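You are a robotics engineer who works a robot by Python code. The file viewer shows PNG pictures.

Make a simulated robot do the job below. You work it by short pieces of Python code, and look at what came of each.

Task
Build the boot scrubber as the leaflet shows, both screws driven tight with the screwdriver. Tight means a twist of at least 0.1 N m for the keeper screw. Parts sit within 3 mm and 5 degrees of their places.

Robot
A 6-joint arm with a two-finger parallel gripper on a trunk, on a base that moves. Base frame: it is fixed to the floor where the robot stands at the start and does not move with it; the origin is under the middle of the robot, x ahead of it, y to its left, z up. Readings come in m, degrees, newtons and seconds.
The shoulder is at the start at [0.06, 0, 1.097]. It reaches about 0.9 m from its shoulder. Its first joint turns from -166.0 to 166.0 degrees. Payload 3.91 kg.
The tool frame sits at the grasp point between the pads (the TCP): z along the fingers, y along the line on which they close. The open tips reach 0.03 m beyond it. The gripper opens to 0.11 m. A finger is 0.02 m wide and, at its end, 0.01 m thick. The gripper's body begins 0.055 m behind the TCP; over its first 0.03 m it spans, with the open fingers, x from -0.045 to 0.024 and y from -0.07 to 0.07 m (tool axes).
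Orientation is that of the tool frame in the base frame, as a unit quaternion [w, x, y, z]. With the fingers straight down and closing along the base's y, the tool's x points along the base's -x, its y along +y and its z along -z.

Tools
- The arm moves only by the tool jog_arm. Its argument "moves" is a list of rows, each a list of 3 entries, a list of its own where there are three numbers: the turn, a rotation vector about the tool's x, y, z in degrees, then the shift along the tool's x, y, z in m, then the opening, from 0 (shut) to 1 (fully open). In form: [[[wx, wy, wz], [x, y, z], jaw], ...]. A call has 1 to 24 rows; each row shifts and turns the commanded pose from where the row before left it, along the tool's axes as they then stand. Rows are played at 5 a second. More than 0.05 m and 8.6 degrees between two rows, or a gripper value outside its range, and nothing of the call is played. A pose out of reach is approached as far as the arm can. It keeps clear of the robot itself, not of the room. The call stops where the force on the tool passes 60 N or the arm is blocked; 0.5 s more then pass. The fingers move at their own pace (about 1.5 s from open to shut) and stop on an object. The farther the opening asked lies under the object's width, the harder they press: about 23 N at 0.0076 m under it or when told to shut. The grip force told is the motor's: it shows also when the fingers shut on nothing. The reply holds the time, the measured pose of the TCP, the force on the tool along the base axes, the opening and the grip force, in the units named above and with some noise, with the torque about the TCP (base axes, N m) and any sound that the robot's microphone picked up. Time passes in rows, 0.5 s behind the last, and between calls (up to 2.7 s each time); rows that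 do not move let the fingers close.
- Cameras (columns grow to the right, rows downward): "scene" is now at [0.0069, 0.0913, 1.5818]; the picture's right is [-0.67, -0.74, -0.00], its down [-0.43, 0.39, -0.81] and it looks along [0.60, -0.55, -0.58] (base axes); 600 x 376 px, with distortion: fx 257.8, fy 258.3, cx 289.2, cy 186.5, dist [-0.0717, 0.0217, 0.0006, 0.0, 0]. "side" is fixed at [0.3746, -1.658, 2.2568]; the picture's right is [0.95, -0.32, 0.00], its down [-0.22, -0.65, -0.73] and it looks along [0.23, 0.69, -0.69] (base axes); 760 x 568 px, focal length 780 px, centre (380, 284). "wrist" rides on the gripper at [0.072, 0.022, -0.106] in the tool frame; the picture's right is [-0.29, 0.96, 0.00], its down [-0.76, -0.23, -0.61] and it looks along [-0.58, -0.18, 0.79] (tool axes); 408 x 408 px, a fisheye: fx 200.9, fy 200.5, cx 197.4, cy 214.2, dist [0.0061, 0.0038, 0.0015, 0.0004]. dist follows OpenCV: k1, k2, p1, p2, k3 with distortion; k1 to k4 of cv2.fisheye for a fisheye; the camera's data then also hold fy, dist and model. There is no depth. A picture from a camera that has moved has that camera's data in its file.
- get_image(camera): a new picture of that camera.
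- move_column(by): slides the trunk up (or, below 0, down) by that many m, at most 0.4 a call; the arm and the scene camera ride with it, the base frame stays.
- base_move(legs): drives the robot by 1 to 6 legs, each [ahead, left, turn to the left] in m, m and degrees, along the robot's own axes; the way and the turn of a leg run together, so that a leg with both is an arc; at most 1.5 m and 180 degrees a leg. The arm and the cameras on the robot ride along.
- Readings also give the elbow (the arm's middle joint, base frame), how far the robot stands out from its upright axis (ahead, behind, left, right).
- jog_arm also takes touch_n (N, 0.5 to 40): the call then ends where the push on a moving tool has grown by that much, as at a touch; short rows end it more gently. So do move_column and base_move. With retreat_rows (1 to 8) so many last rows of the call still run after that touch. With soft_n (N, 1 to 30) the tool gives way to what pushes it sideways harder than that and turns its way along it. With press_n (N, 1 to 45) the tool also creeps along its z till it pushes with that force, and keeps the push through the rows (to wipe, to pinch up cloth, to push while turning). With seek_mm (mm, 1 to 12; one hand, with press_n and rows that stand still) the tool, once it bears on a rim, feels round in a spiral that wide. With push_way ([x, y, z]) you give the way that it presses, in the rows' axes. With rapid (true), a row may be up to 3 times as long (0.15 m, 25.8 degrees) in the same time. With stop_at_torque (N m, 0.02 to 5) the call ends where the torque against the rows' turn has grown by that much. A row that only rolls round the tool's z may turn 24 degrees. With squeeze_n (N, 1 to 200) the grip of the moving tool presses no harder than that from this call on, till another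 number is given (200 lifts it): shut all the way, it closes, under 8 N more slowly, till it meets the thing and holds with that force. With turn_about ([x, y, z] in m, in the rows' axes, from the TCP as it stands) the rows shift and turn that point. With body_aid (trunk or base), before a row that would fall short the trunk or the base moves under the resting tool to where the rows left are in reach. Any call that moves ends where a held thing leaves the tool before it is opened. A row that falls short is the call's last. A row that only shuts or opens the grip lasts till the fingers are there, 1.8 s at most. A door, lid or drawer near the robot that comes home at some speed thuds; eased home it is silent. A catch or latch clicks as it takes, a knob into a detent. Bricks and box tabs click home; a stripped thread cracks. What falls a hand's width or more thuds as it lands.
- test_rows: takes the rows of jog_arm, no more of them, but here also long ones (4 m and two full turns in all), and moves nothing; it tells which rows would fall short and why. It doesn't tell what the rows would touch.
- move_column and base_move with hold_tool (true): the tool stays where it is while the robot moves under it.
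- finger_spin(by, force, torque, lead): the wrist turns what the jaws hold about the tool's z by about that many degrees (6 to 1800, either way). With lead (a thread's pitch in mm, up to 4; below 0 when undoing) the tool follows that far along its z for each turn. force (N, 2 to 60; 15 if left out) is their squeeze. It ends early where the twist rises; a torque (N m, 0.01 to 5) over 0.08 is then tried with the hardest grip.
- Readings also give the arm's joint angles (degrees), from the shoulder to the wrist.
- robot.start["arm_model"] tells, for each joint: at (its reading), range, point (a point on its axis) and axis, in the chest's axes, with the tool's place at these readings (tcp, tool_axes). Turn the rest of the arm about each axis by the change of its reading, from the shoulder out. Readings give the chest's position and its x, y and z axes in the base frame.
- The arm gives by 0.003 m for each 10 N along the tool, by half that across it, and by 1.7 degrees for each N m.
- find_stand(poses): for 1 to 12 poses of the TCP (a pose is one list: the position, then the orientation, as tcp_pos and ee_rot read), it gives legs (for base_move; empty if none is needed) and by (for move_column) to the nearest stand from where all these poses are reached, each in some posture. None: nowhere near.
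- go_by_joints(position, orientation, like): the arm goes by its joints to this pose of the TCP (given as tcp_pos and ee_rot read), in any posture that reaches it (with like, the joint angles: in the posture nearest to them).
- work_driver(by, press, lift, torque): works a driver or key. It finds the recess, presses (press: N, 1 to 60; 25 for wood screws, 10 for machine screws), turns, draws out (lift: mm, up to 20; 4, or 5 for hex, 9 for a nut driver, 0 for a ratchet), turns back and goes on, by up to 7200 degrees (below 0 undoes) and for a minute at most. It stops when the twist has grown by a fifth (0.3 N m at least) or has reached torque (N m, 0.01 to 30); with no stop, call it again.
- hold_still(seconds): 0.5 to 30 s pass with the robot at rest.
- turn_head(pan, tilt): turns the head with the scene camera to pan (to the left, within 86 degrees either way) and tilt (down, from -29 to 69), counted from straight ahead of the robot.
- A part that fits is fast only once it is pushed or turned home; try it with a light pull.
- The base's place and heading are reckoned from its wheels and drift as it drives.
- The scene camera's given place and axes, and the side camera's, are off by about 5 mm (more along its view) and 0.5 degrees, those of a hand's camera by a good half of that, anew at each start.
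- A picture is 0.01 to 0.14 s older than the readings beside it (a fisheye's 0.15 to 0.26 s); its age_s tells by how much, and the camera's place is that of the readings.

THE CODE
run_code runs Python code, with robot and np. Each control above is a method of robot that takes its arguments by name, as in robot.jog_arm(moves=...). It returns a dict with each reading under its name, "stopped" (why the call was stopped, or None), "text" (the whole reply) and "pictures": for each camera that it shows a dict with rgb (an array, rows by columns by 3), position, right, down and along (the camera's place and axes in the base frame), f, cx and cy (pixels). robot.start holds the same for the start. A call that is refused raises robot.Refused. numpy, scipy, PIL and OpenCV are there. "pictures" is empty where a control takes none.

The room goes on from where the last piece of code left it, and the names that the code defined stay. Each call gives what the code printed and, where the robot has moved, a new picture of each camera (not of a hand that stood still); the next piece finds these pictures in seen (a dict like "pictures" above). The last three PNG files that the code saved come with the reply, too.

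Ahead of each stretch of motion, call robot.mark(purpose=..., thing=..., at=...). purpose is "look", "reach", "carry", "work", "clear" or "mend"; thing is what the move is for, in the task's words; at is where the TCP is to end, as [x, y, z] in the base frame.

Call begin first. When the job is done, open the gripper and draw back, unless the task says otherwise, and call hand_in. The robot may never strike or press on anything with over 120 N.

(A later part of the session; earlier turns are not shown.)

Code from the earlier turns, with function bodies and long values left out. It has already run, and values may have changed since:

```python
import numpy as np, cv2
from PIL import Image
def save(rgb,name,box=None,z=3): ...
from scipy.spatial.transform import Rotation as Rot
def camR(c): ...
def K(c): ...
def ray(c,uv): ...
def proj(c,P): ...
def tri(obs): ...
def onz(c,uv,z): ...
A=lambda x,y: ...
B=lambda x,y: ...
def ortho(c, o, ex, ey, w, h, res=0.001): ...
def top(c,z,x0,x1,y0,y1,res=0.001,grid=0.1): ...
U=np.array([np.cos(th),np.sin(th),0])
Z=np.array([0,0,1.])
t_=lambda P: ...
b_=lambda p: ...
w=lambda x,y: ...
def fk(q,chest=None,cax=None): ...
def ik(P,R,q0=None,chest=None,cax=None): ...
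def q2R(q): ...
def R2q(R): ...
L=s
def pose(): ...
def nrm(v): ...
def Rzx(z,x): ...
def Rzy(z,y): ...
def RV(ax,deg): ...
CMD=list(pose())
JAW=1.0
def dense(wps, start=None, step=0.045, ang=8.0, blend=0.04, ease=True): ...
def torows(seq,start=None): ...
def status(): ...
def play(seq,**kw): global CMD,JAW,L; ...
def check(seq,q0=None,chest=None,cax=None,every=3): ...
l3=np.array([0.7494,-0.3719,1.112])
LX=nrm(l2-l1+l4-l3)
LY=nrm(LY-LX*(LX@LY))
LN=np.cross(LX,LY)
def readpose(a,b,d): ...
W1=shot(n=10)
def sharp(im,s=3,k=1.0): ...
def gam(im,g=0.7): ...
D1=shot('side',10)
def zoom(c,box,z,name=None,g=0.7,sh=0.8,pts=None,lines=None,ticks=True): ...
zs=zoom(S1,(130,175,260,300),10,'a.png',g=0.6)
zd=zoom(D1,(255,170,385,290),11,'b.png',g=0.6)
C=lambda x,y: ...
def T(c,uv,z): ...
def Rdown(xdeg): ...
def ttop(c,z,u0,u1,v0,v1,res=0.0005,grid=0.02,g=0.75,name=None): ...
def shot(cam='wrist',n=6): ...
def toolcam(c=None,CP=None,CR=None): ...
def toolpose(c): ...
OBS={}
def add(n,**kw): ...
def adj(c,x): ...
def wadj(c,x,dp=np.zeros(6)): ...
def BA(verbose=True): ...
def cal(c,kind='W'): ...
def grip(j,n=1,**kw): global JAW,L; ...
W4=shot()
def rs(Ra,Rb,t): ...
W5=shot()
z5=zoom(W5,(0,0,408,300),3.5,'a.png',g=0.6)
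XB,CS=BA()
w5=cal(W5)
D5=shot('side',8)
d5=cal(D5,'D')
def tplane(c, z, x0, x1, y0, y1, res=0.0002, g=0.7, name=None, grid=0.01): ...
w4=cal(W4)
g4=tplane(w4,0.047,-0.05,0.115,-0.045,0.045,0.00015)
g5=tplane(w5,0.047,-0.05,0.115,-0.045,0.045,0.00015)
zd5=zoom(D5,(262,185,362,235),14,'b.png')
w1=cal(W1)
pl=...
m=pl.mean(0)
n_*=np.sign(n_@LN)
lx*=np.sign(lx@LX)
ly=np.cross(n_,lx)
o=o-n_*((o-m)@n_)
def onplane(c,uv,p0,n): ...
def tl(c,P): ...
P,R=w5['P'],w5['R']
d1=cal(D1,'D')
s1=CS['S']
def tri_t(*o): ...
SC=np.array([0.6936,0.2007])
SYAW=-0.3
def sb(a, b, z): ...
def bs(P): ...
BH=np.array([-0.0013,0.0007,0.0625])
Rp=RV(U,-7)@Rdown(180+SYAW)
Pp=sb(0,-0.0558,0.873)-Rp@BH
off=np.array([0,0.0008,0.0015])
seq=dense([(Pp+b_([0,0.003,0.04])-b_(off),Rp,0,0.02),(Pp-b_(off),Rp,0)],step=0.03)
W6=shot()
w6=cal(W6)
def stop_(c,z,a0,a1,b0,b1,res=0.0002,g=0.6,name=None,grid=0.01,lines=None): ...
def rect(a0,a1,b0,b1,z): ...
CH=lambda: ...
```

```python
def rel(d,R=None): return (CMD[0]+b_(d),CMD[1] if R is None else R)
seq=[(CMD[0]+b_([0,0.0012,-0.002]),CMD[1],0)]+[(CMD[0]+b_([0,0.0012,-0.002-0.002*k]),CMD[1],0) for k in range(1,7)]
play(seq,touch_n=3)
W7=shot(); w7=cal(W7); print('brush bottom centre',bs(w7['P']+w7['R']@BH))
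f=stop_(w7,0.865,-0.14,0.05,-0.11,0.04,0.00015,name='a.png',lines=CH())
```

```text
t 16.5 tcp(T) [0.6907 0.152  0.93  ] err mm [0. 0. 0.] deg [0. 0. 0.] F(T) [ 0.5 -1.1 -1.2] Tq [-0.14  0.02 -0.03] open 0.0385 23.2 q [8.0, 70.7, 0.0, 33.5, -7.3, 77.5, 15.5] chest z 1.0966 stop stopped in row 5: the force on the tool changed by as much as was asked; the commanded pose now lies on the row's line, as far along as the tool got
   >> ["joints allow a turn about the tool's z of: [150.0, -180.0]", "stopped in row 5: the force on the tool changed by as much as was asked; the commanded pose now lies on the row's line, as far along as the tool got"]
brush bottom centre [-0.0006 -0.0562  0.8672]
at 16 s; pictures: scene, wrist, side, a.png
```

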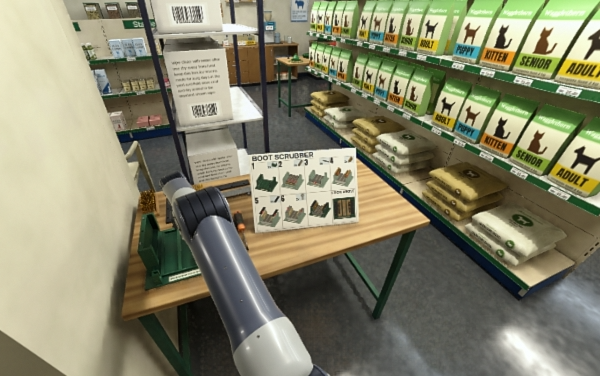

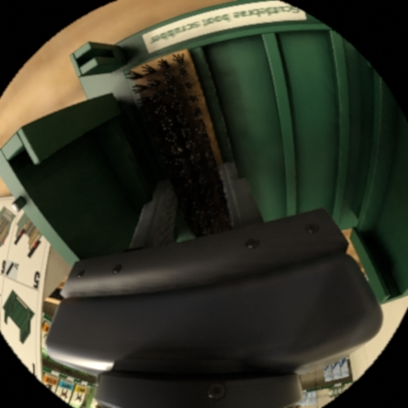

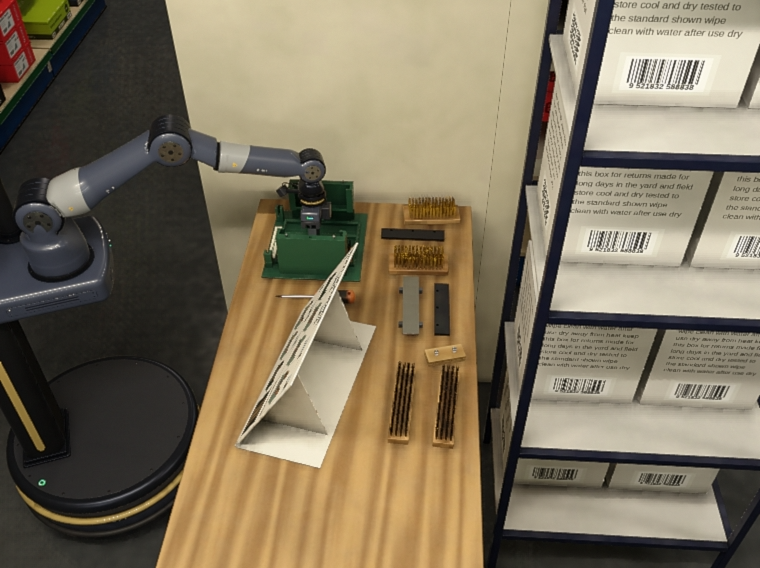

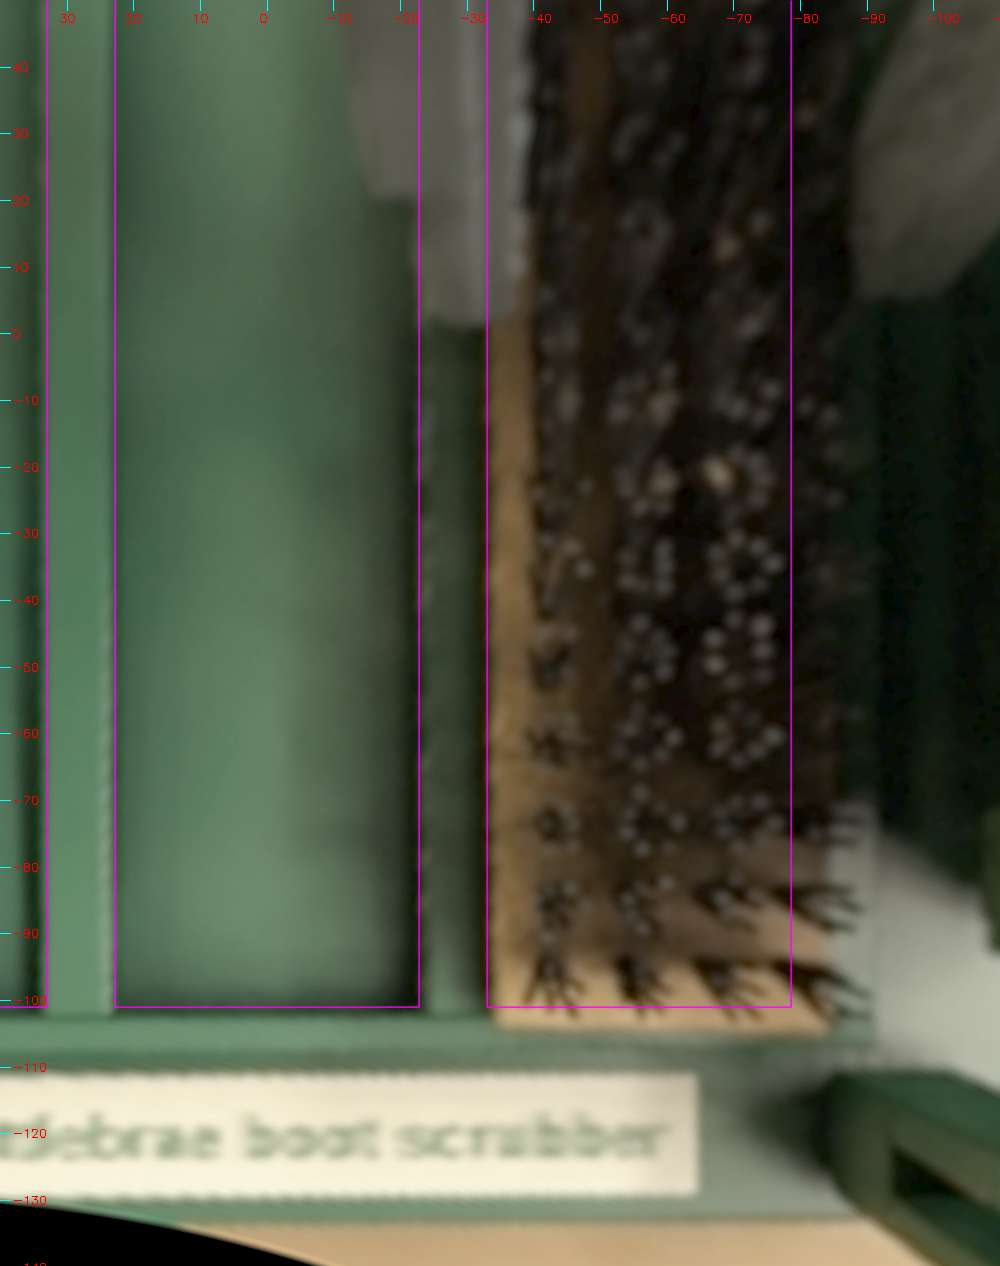

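```python
import re
CMD=[np.array([seq[0][0][0],seq[0][0][1],0.9298]),seq[0][1]]
def play(seq,**kw):
    global L,CMD,JAW
    i=0
    while i<len(seq):
        part=seq[i:i+24]; L=robot.jog_arm(moves=torows(part),**kw); i+=24
        JAW=part[-1][2]
        if L['stopped']:
            m=re.search(r'row (\d+)',L['stopped']); P,R=pose()
            if m and "row's line" in L['stopped']:
                k=int(m.group(1))-1; a=CMD[0] if k==0 else part[k-1][0]; b=part[k][0]; d=b-a
                t=((P-a)@d)/(d@d) if d@d>1e-12 else 1
                Ra=CMD[1] if k==0 else part[k-1][1]
                CMD=[a+d*t,rs(Ra,part[k][1],float(np.clip(t,0,1)))]; JAW=part[k][2]
            else: CMD=[P,R]
            status(); return False
        CMD=[part[-1][0],part[-1][1]]
    status(); return True
def status():
    P,R=pose(); e=np.degrees(Rot.from_matrix(R@CMD[1].T).as_rotvec())
    print('t',L['time_s'],'tcp(T)',t_(P),'err mm',((t_(P)-t_(CMD[0]))*1000).round(1),'deg',t_(e).round(2),'F(T)',t_(L['contact_force']).round(1),'Tq',t_(L['wrist_torque']).round(2),'open',L['opening'],L['gripper_force'],'q',L['joint angles'],'chest z',L['chest position'][2])
    if 'mean force' in L: print('   mean F(T)',t_(L['mean force']).round(2))
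    extra=[l for l in L['text'].split('\n') if l.split(':')[0] not in ('time_s','tcp_pos','ee_rot','contact_force','wrist_torque','opening','gripper_force','joint angles','elbow','trunk travel left (down, up)','robot x, y, heading','stands out','chest position','chest axes','head pan, tilt','mean force',"joints allow a turn about the tool's z of")]
    if extra: print('   >>',extra)
seq=[(CMD[0]+b_([0,-0.0007,-0.0015*k]),CMD[1],0) for k in range(0,7)]
play(seq,touch_n=4)
W7=shot(); w7=cal(W7); print('brush bottom centre',bs(w7['P']+w7['R']@BH))
f=stop_(w7,0.865,-0.14,0.05,-0.11,0.04,0.00015,name='a.png',lines=CH())
```

```text
t 17.9 tcp(T) [0.6897 0.1518 0.9295] err mm [-2.3  0.2  0. ] deg [-0.6   0.09  0.26] F(T) [ 0.7 -2.8 -0.5] Tq [-0.12 -0.04  0.03] open 0.0385 22.3 q [8.0, 70.8, 0.0, 33.4, -7.5, 77.6, 15.6] chest z 1.0966
   >> ["stopped in row 5: the force on the tool changed by as much as was asked; the commanded pose now lies on the row's line, as far along as the tool got"]
brush bottom centre [ 0.0004 -0.0575  0.865 ]
at 18 s; pictures: scene, wrist, side, a.png
```

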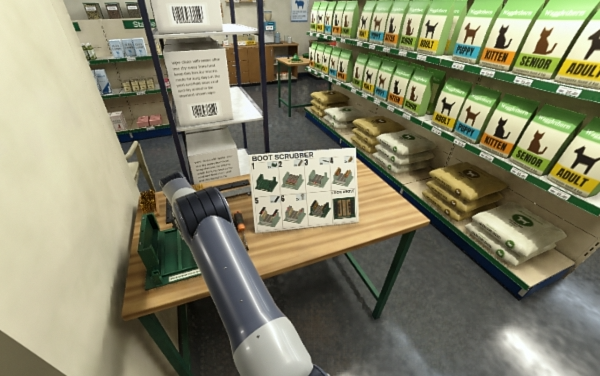

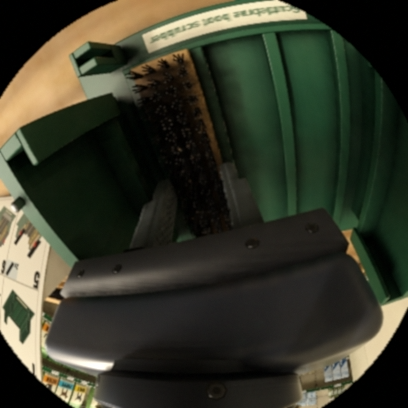

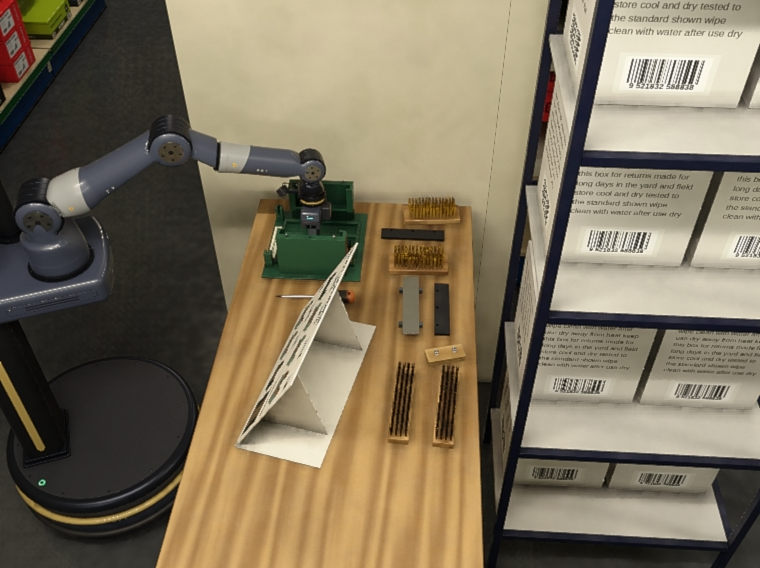

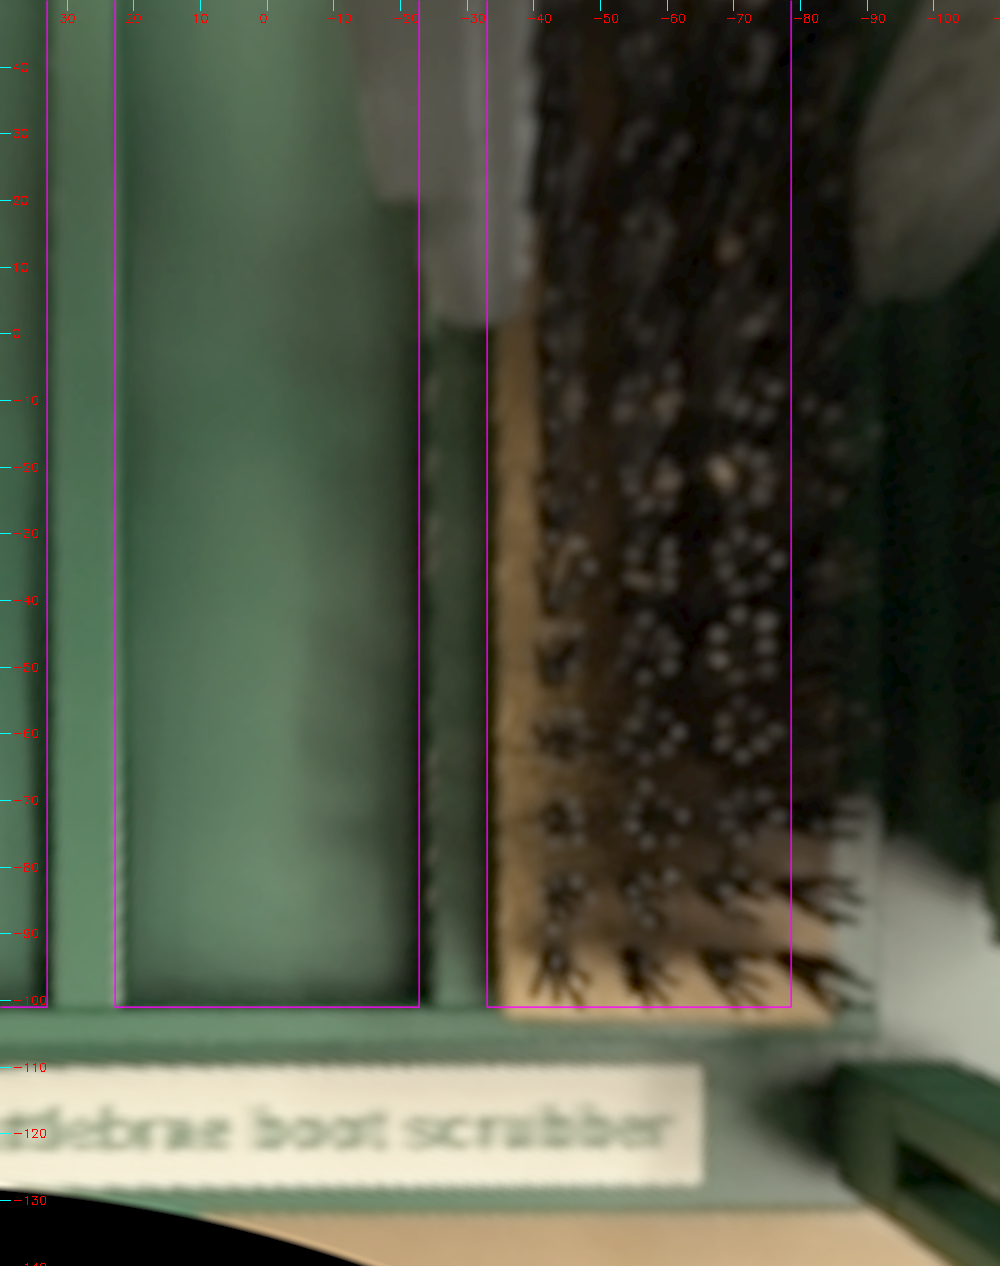

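```python
seq=[(CMD[0]+b_([0,-0.0015,0.0005]),CMD[1],0)]+[(CMD[0]+b_([0,-0.0015,-0.0015*k]),CMD[1],0) for k in range(1,7)]
play(seq,touch_n=4)
W8=shot(); w8=cal(W8); print('brush bottom centre',bs(w8['P']+w8['R']@BH))
f=stop_(w8,0.865,-0.14,0.05,-0.11,0.04,0.00015,name='a.png',lines=CH())
```

```text
t 19.2 tcp(T) [0.6908 0.1502 0.928 ] err mm [-1.2  0.2  0. ] deg [ 0.12 -0.01  0.16] F(T) [ 0.4 -0.7 -0.1] Tq [ 0.06 -0.12  0.  ] open 0.0385 23.3 q [8.3, 70.6, 0.0, 33.7, -6.8, 77.3, 15.1] chest z 1.0966
   >> ["stopped in row 4: the force on the tool changed by as much as was asked; the commanded pose now lies on the row's line, as far along as the tool got"]
brush bottom centre [ 0.0002 -0.0571  0.8656]
at 19 s; pictures: scene, wrist, side, a.png
```

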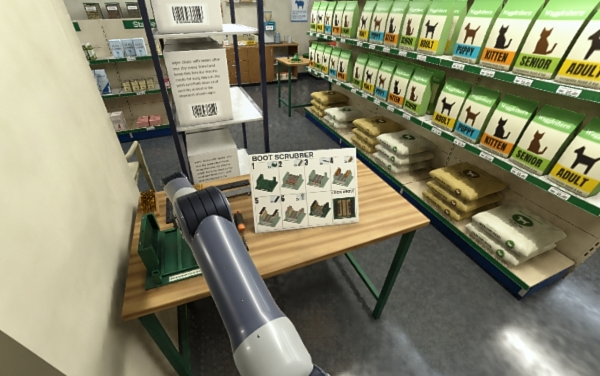

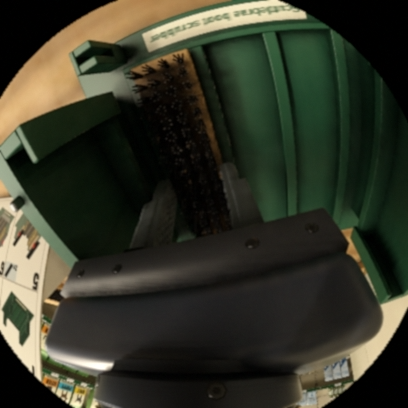

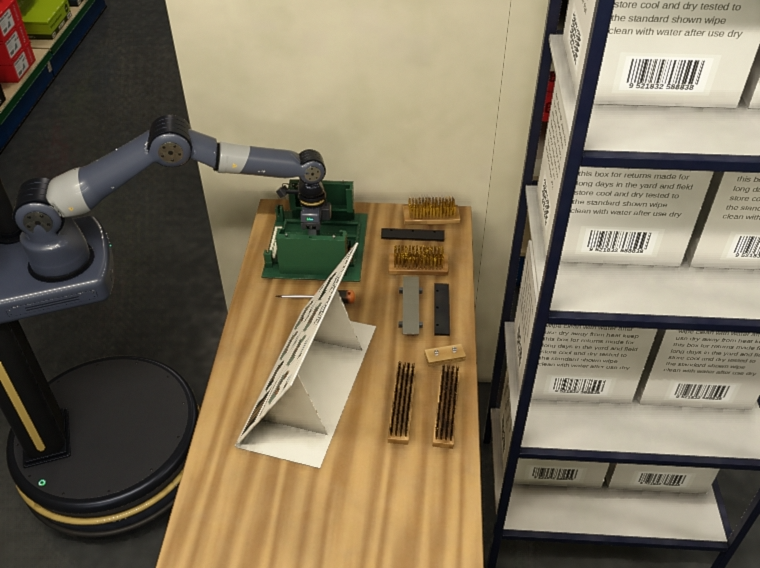

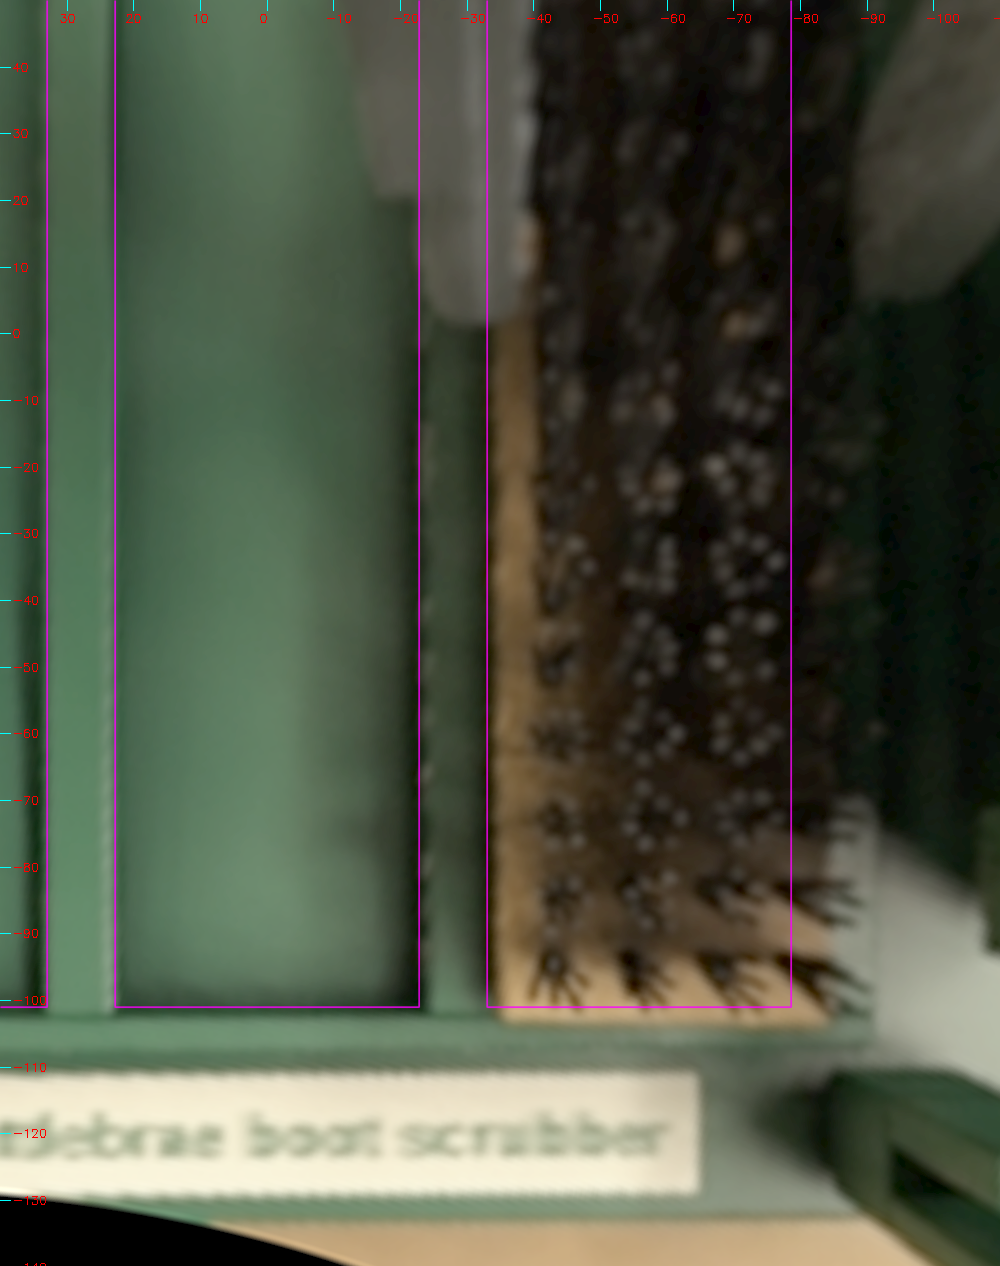

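```python
seq=[(CMD[0]+b_([-0.0009,0.0002,0.0005]),CMD[1],0)]+[(CMD[0]+b_([-0.0009,0.0002,-0.0015*k]),CMD[1],0) for k in range(1,7)]
play(seq,touch_n=4)
W9=shot(); w9=cal(W9); print('brush bottom centre',bs(w9['P']+w9['R']@BH))
f=stop_(w9,0.865,-0.14,0.05,-0.11,0.04,0.00015,name='a.png',lines=CH())
```

```text
t 20.6 tcp(T) [0.6908 0.1502 0.928 ] err mm [-0.3 -0.   0. ] deg [0.1  0.11 0.26] F(T) [ 2.3  0.1 -1.1] Tq [ 0.05 -0.08  0.02] open 0.0385 22.7 q [8.3, 70.6, 0.0, 33.8, -6.8, 77.2, 15.2] chest z 1.0966
   >> ["stopped in row 4: the force on the tool changed by as much as was asked; the commanded pose now lies on the row's line, as far along as the tool got"]
brush bottom centre [ 0.0002 -0.0571  0.8656]
at 21 s; pictures: scene, wrist, side, a.png
```

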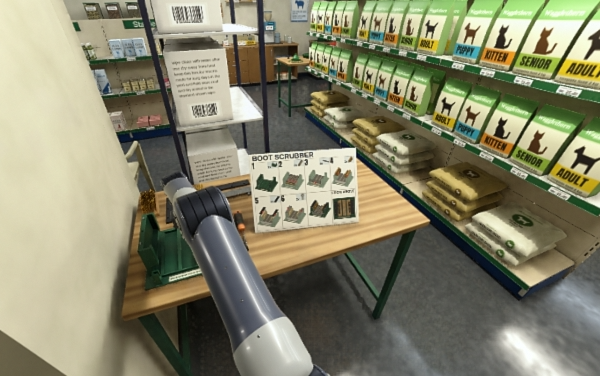

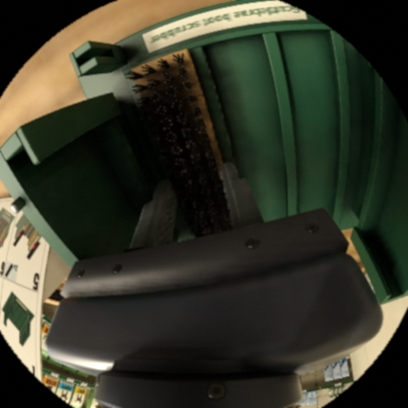

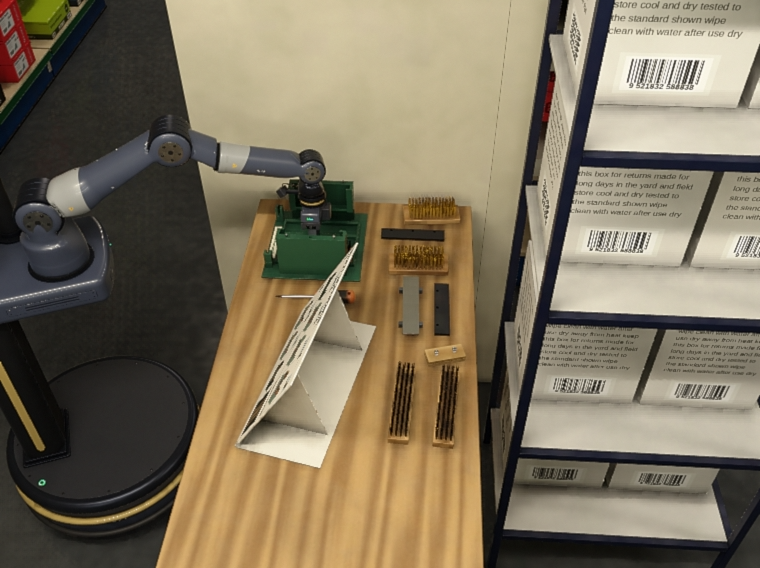

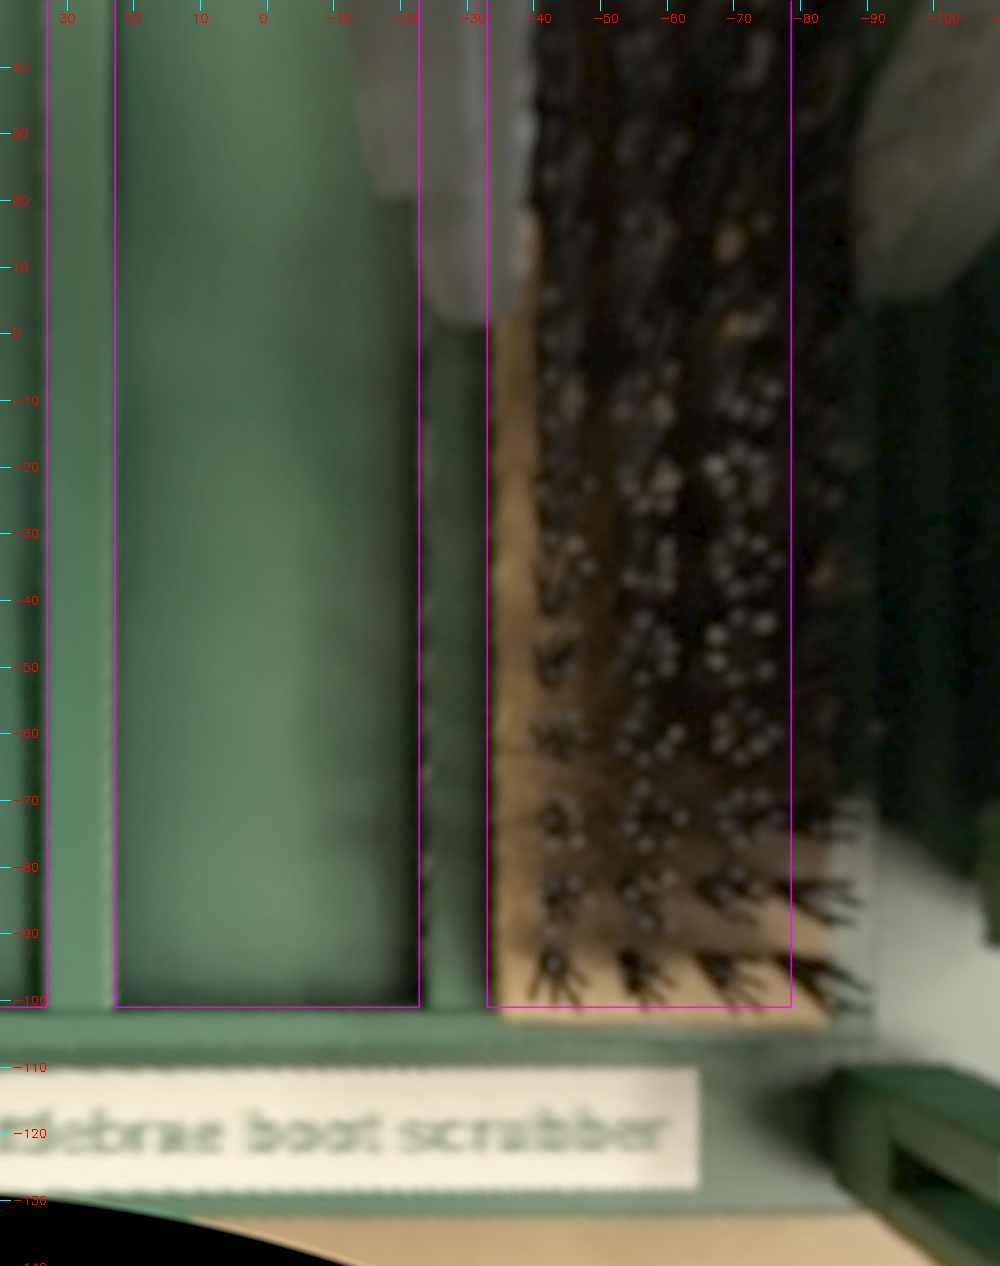

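```python
D9=shot('side',10)
zd9=zoom(D9,(255,200,375,285),12,'a.png',g=0.55)
W9=shot(n=12); w9=cal(W9)
z9=zoom(W9,(60,0,240,130),8,'b.png',g=0.5)
z9b=zoom(W9,(220,0,400,260),5.5,'c.png',g=0.5)
```

```text
at 21 s; pictures: a.png, b.png, c.png
```

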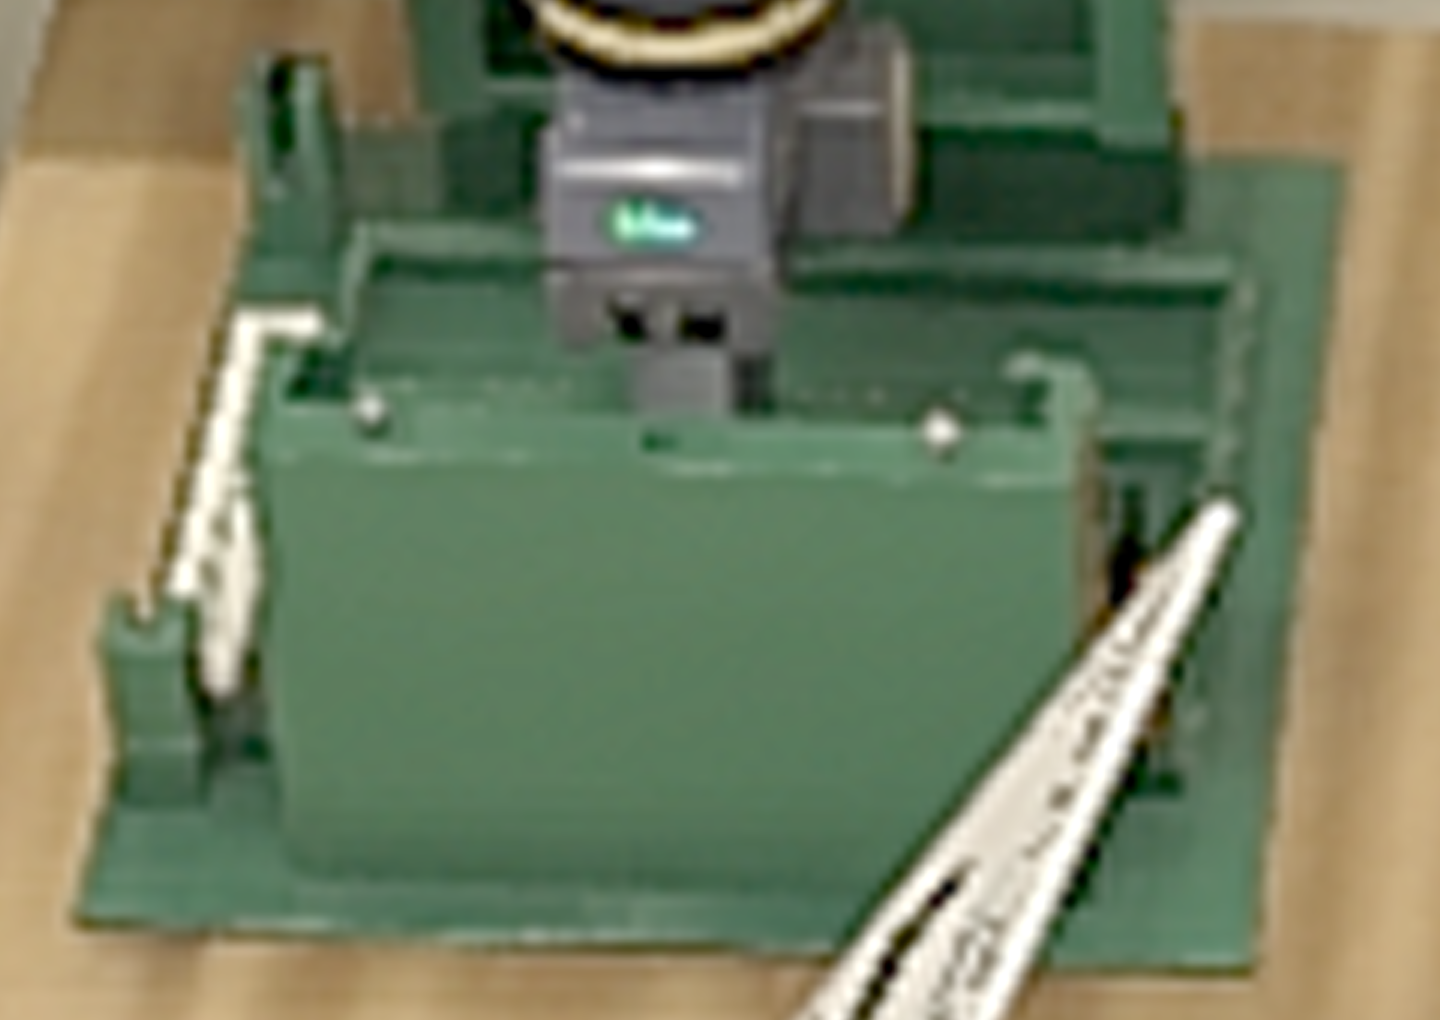

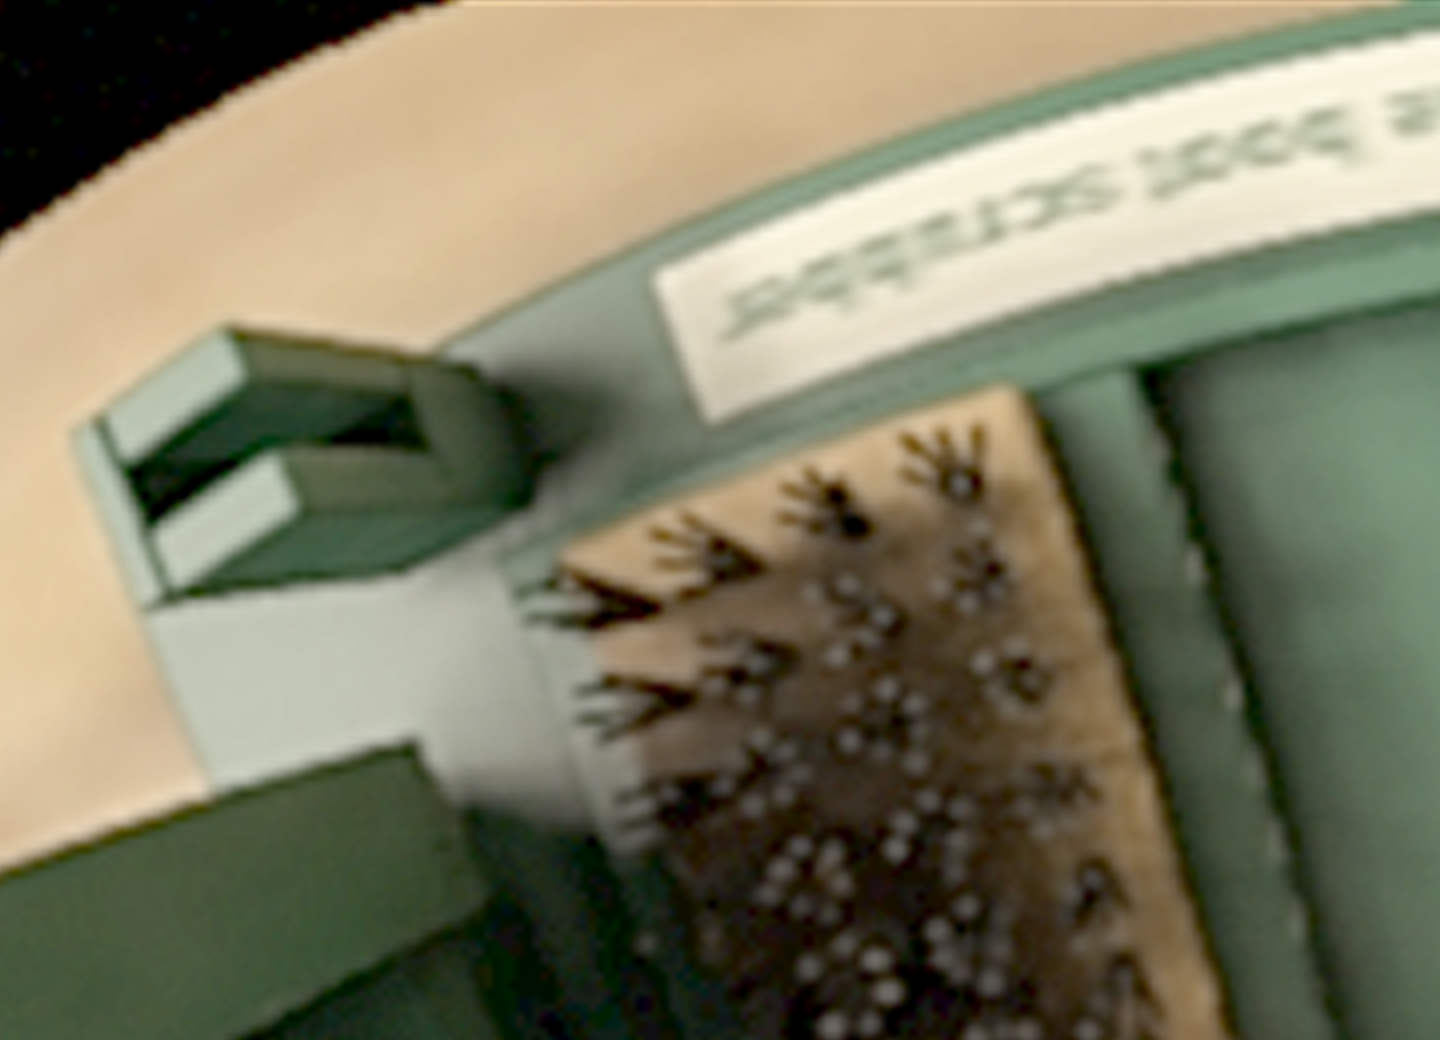

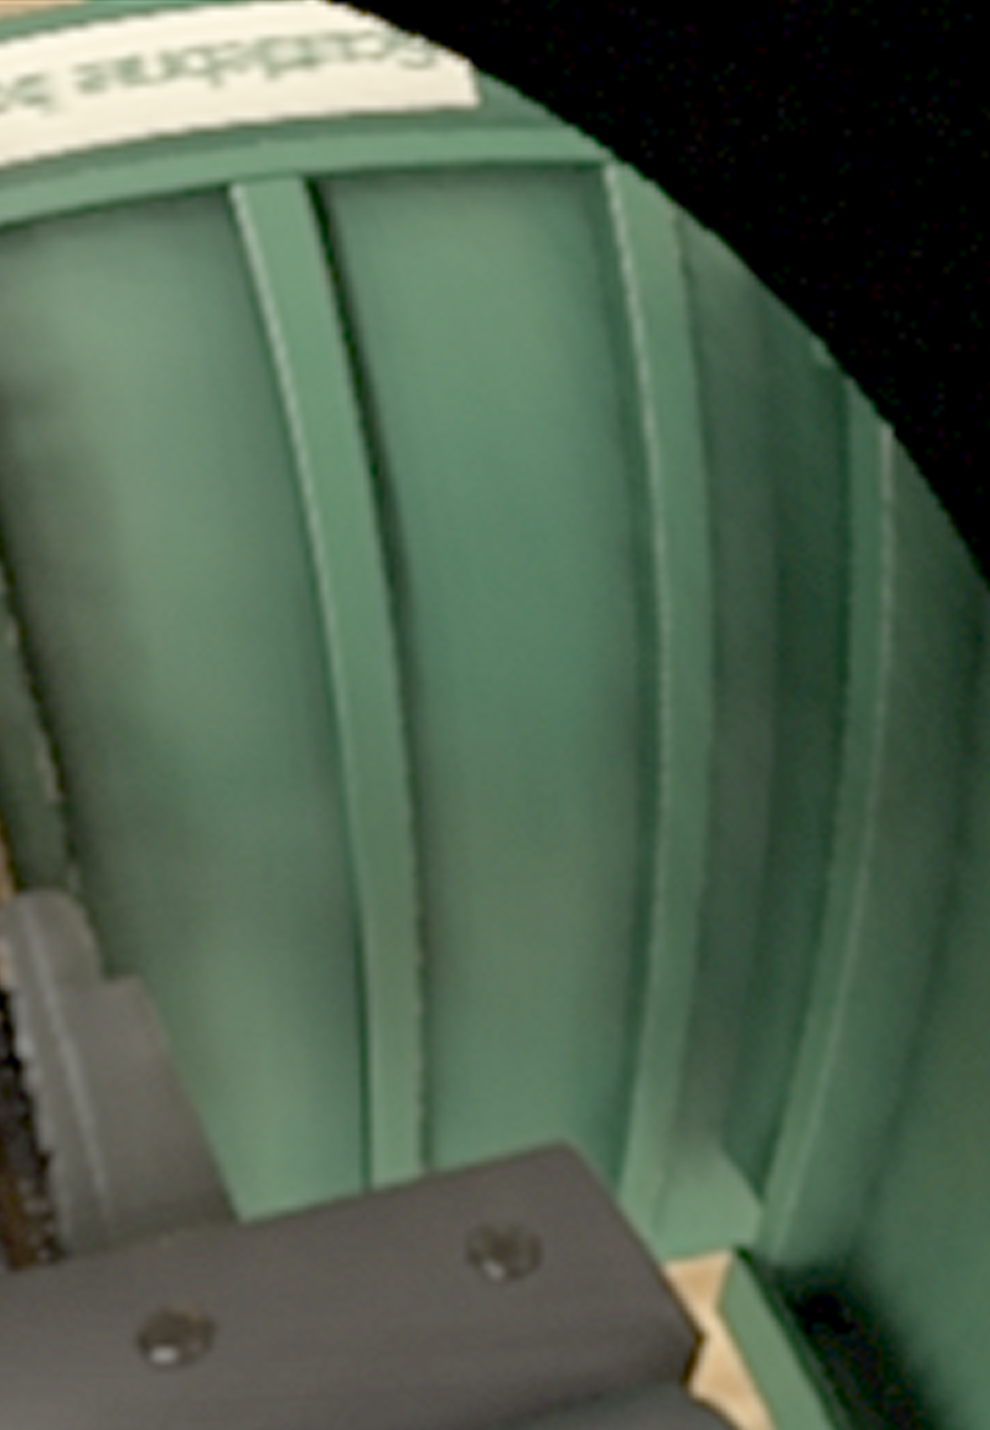

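```python
play([(CMD[0]+b_([0.0004,0.0003,0]),CMD[1],0)]+[(CMD[0]+b_([0.0004,0.0003,0]),CMD[1],0.049/0.11)]*3)
W10=shot(n=10); w10=cal(W10)
f=stop_(w10,0.865,-0.14,0.05,-0.11,0.04,0.00015,name='a.png',lines=CH())
z10=zoom(W10,(60,0,240,130),8,'b.png',g=0.5)
D10=shot('side',10)
zd10=zoom(D10,(255,200,375,285),12,'c.png',g=0.55)
```

```text
t 21.8 tcp(T) [0.6908 0.1504 0.928 ] err mm [-0.7 -0.1  0. ] deg [0.1  0.11 0.26] F(T) [-0.4 -0.5  0. ] Tq [ 0.    0.   -0.01] open 0.0492 0.1 q [8.3, 70.8, 0.0, 33.5, -6.8, 77.4, 15.2] chest z 1.0966
   mean F(T) [-0.02  0.06  0.32]
at 22 s; pictures: scene, wrist, side, a.png, b.png, c.png
```

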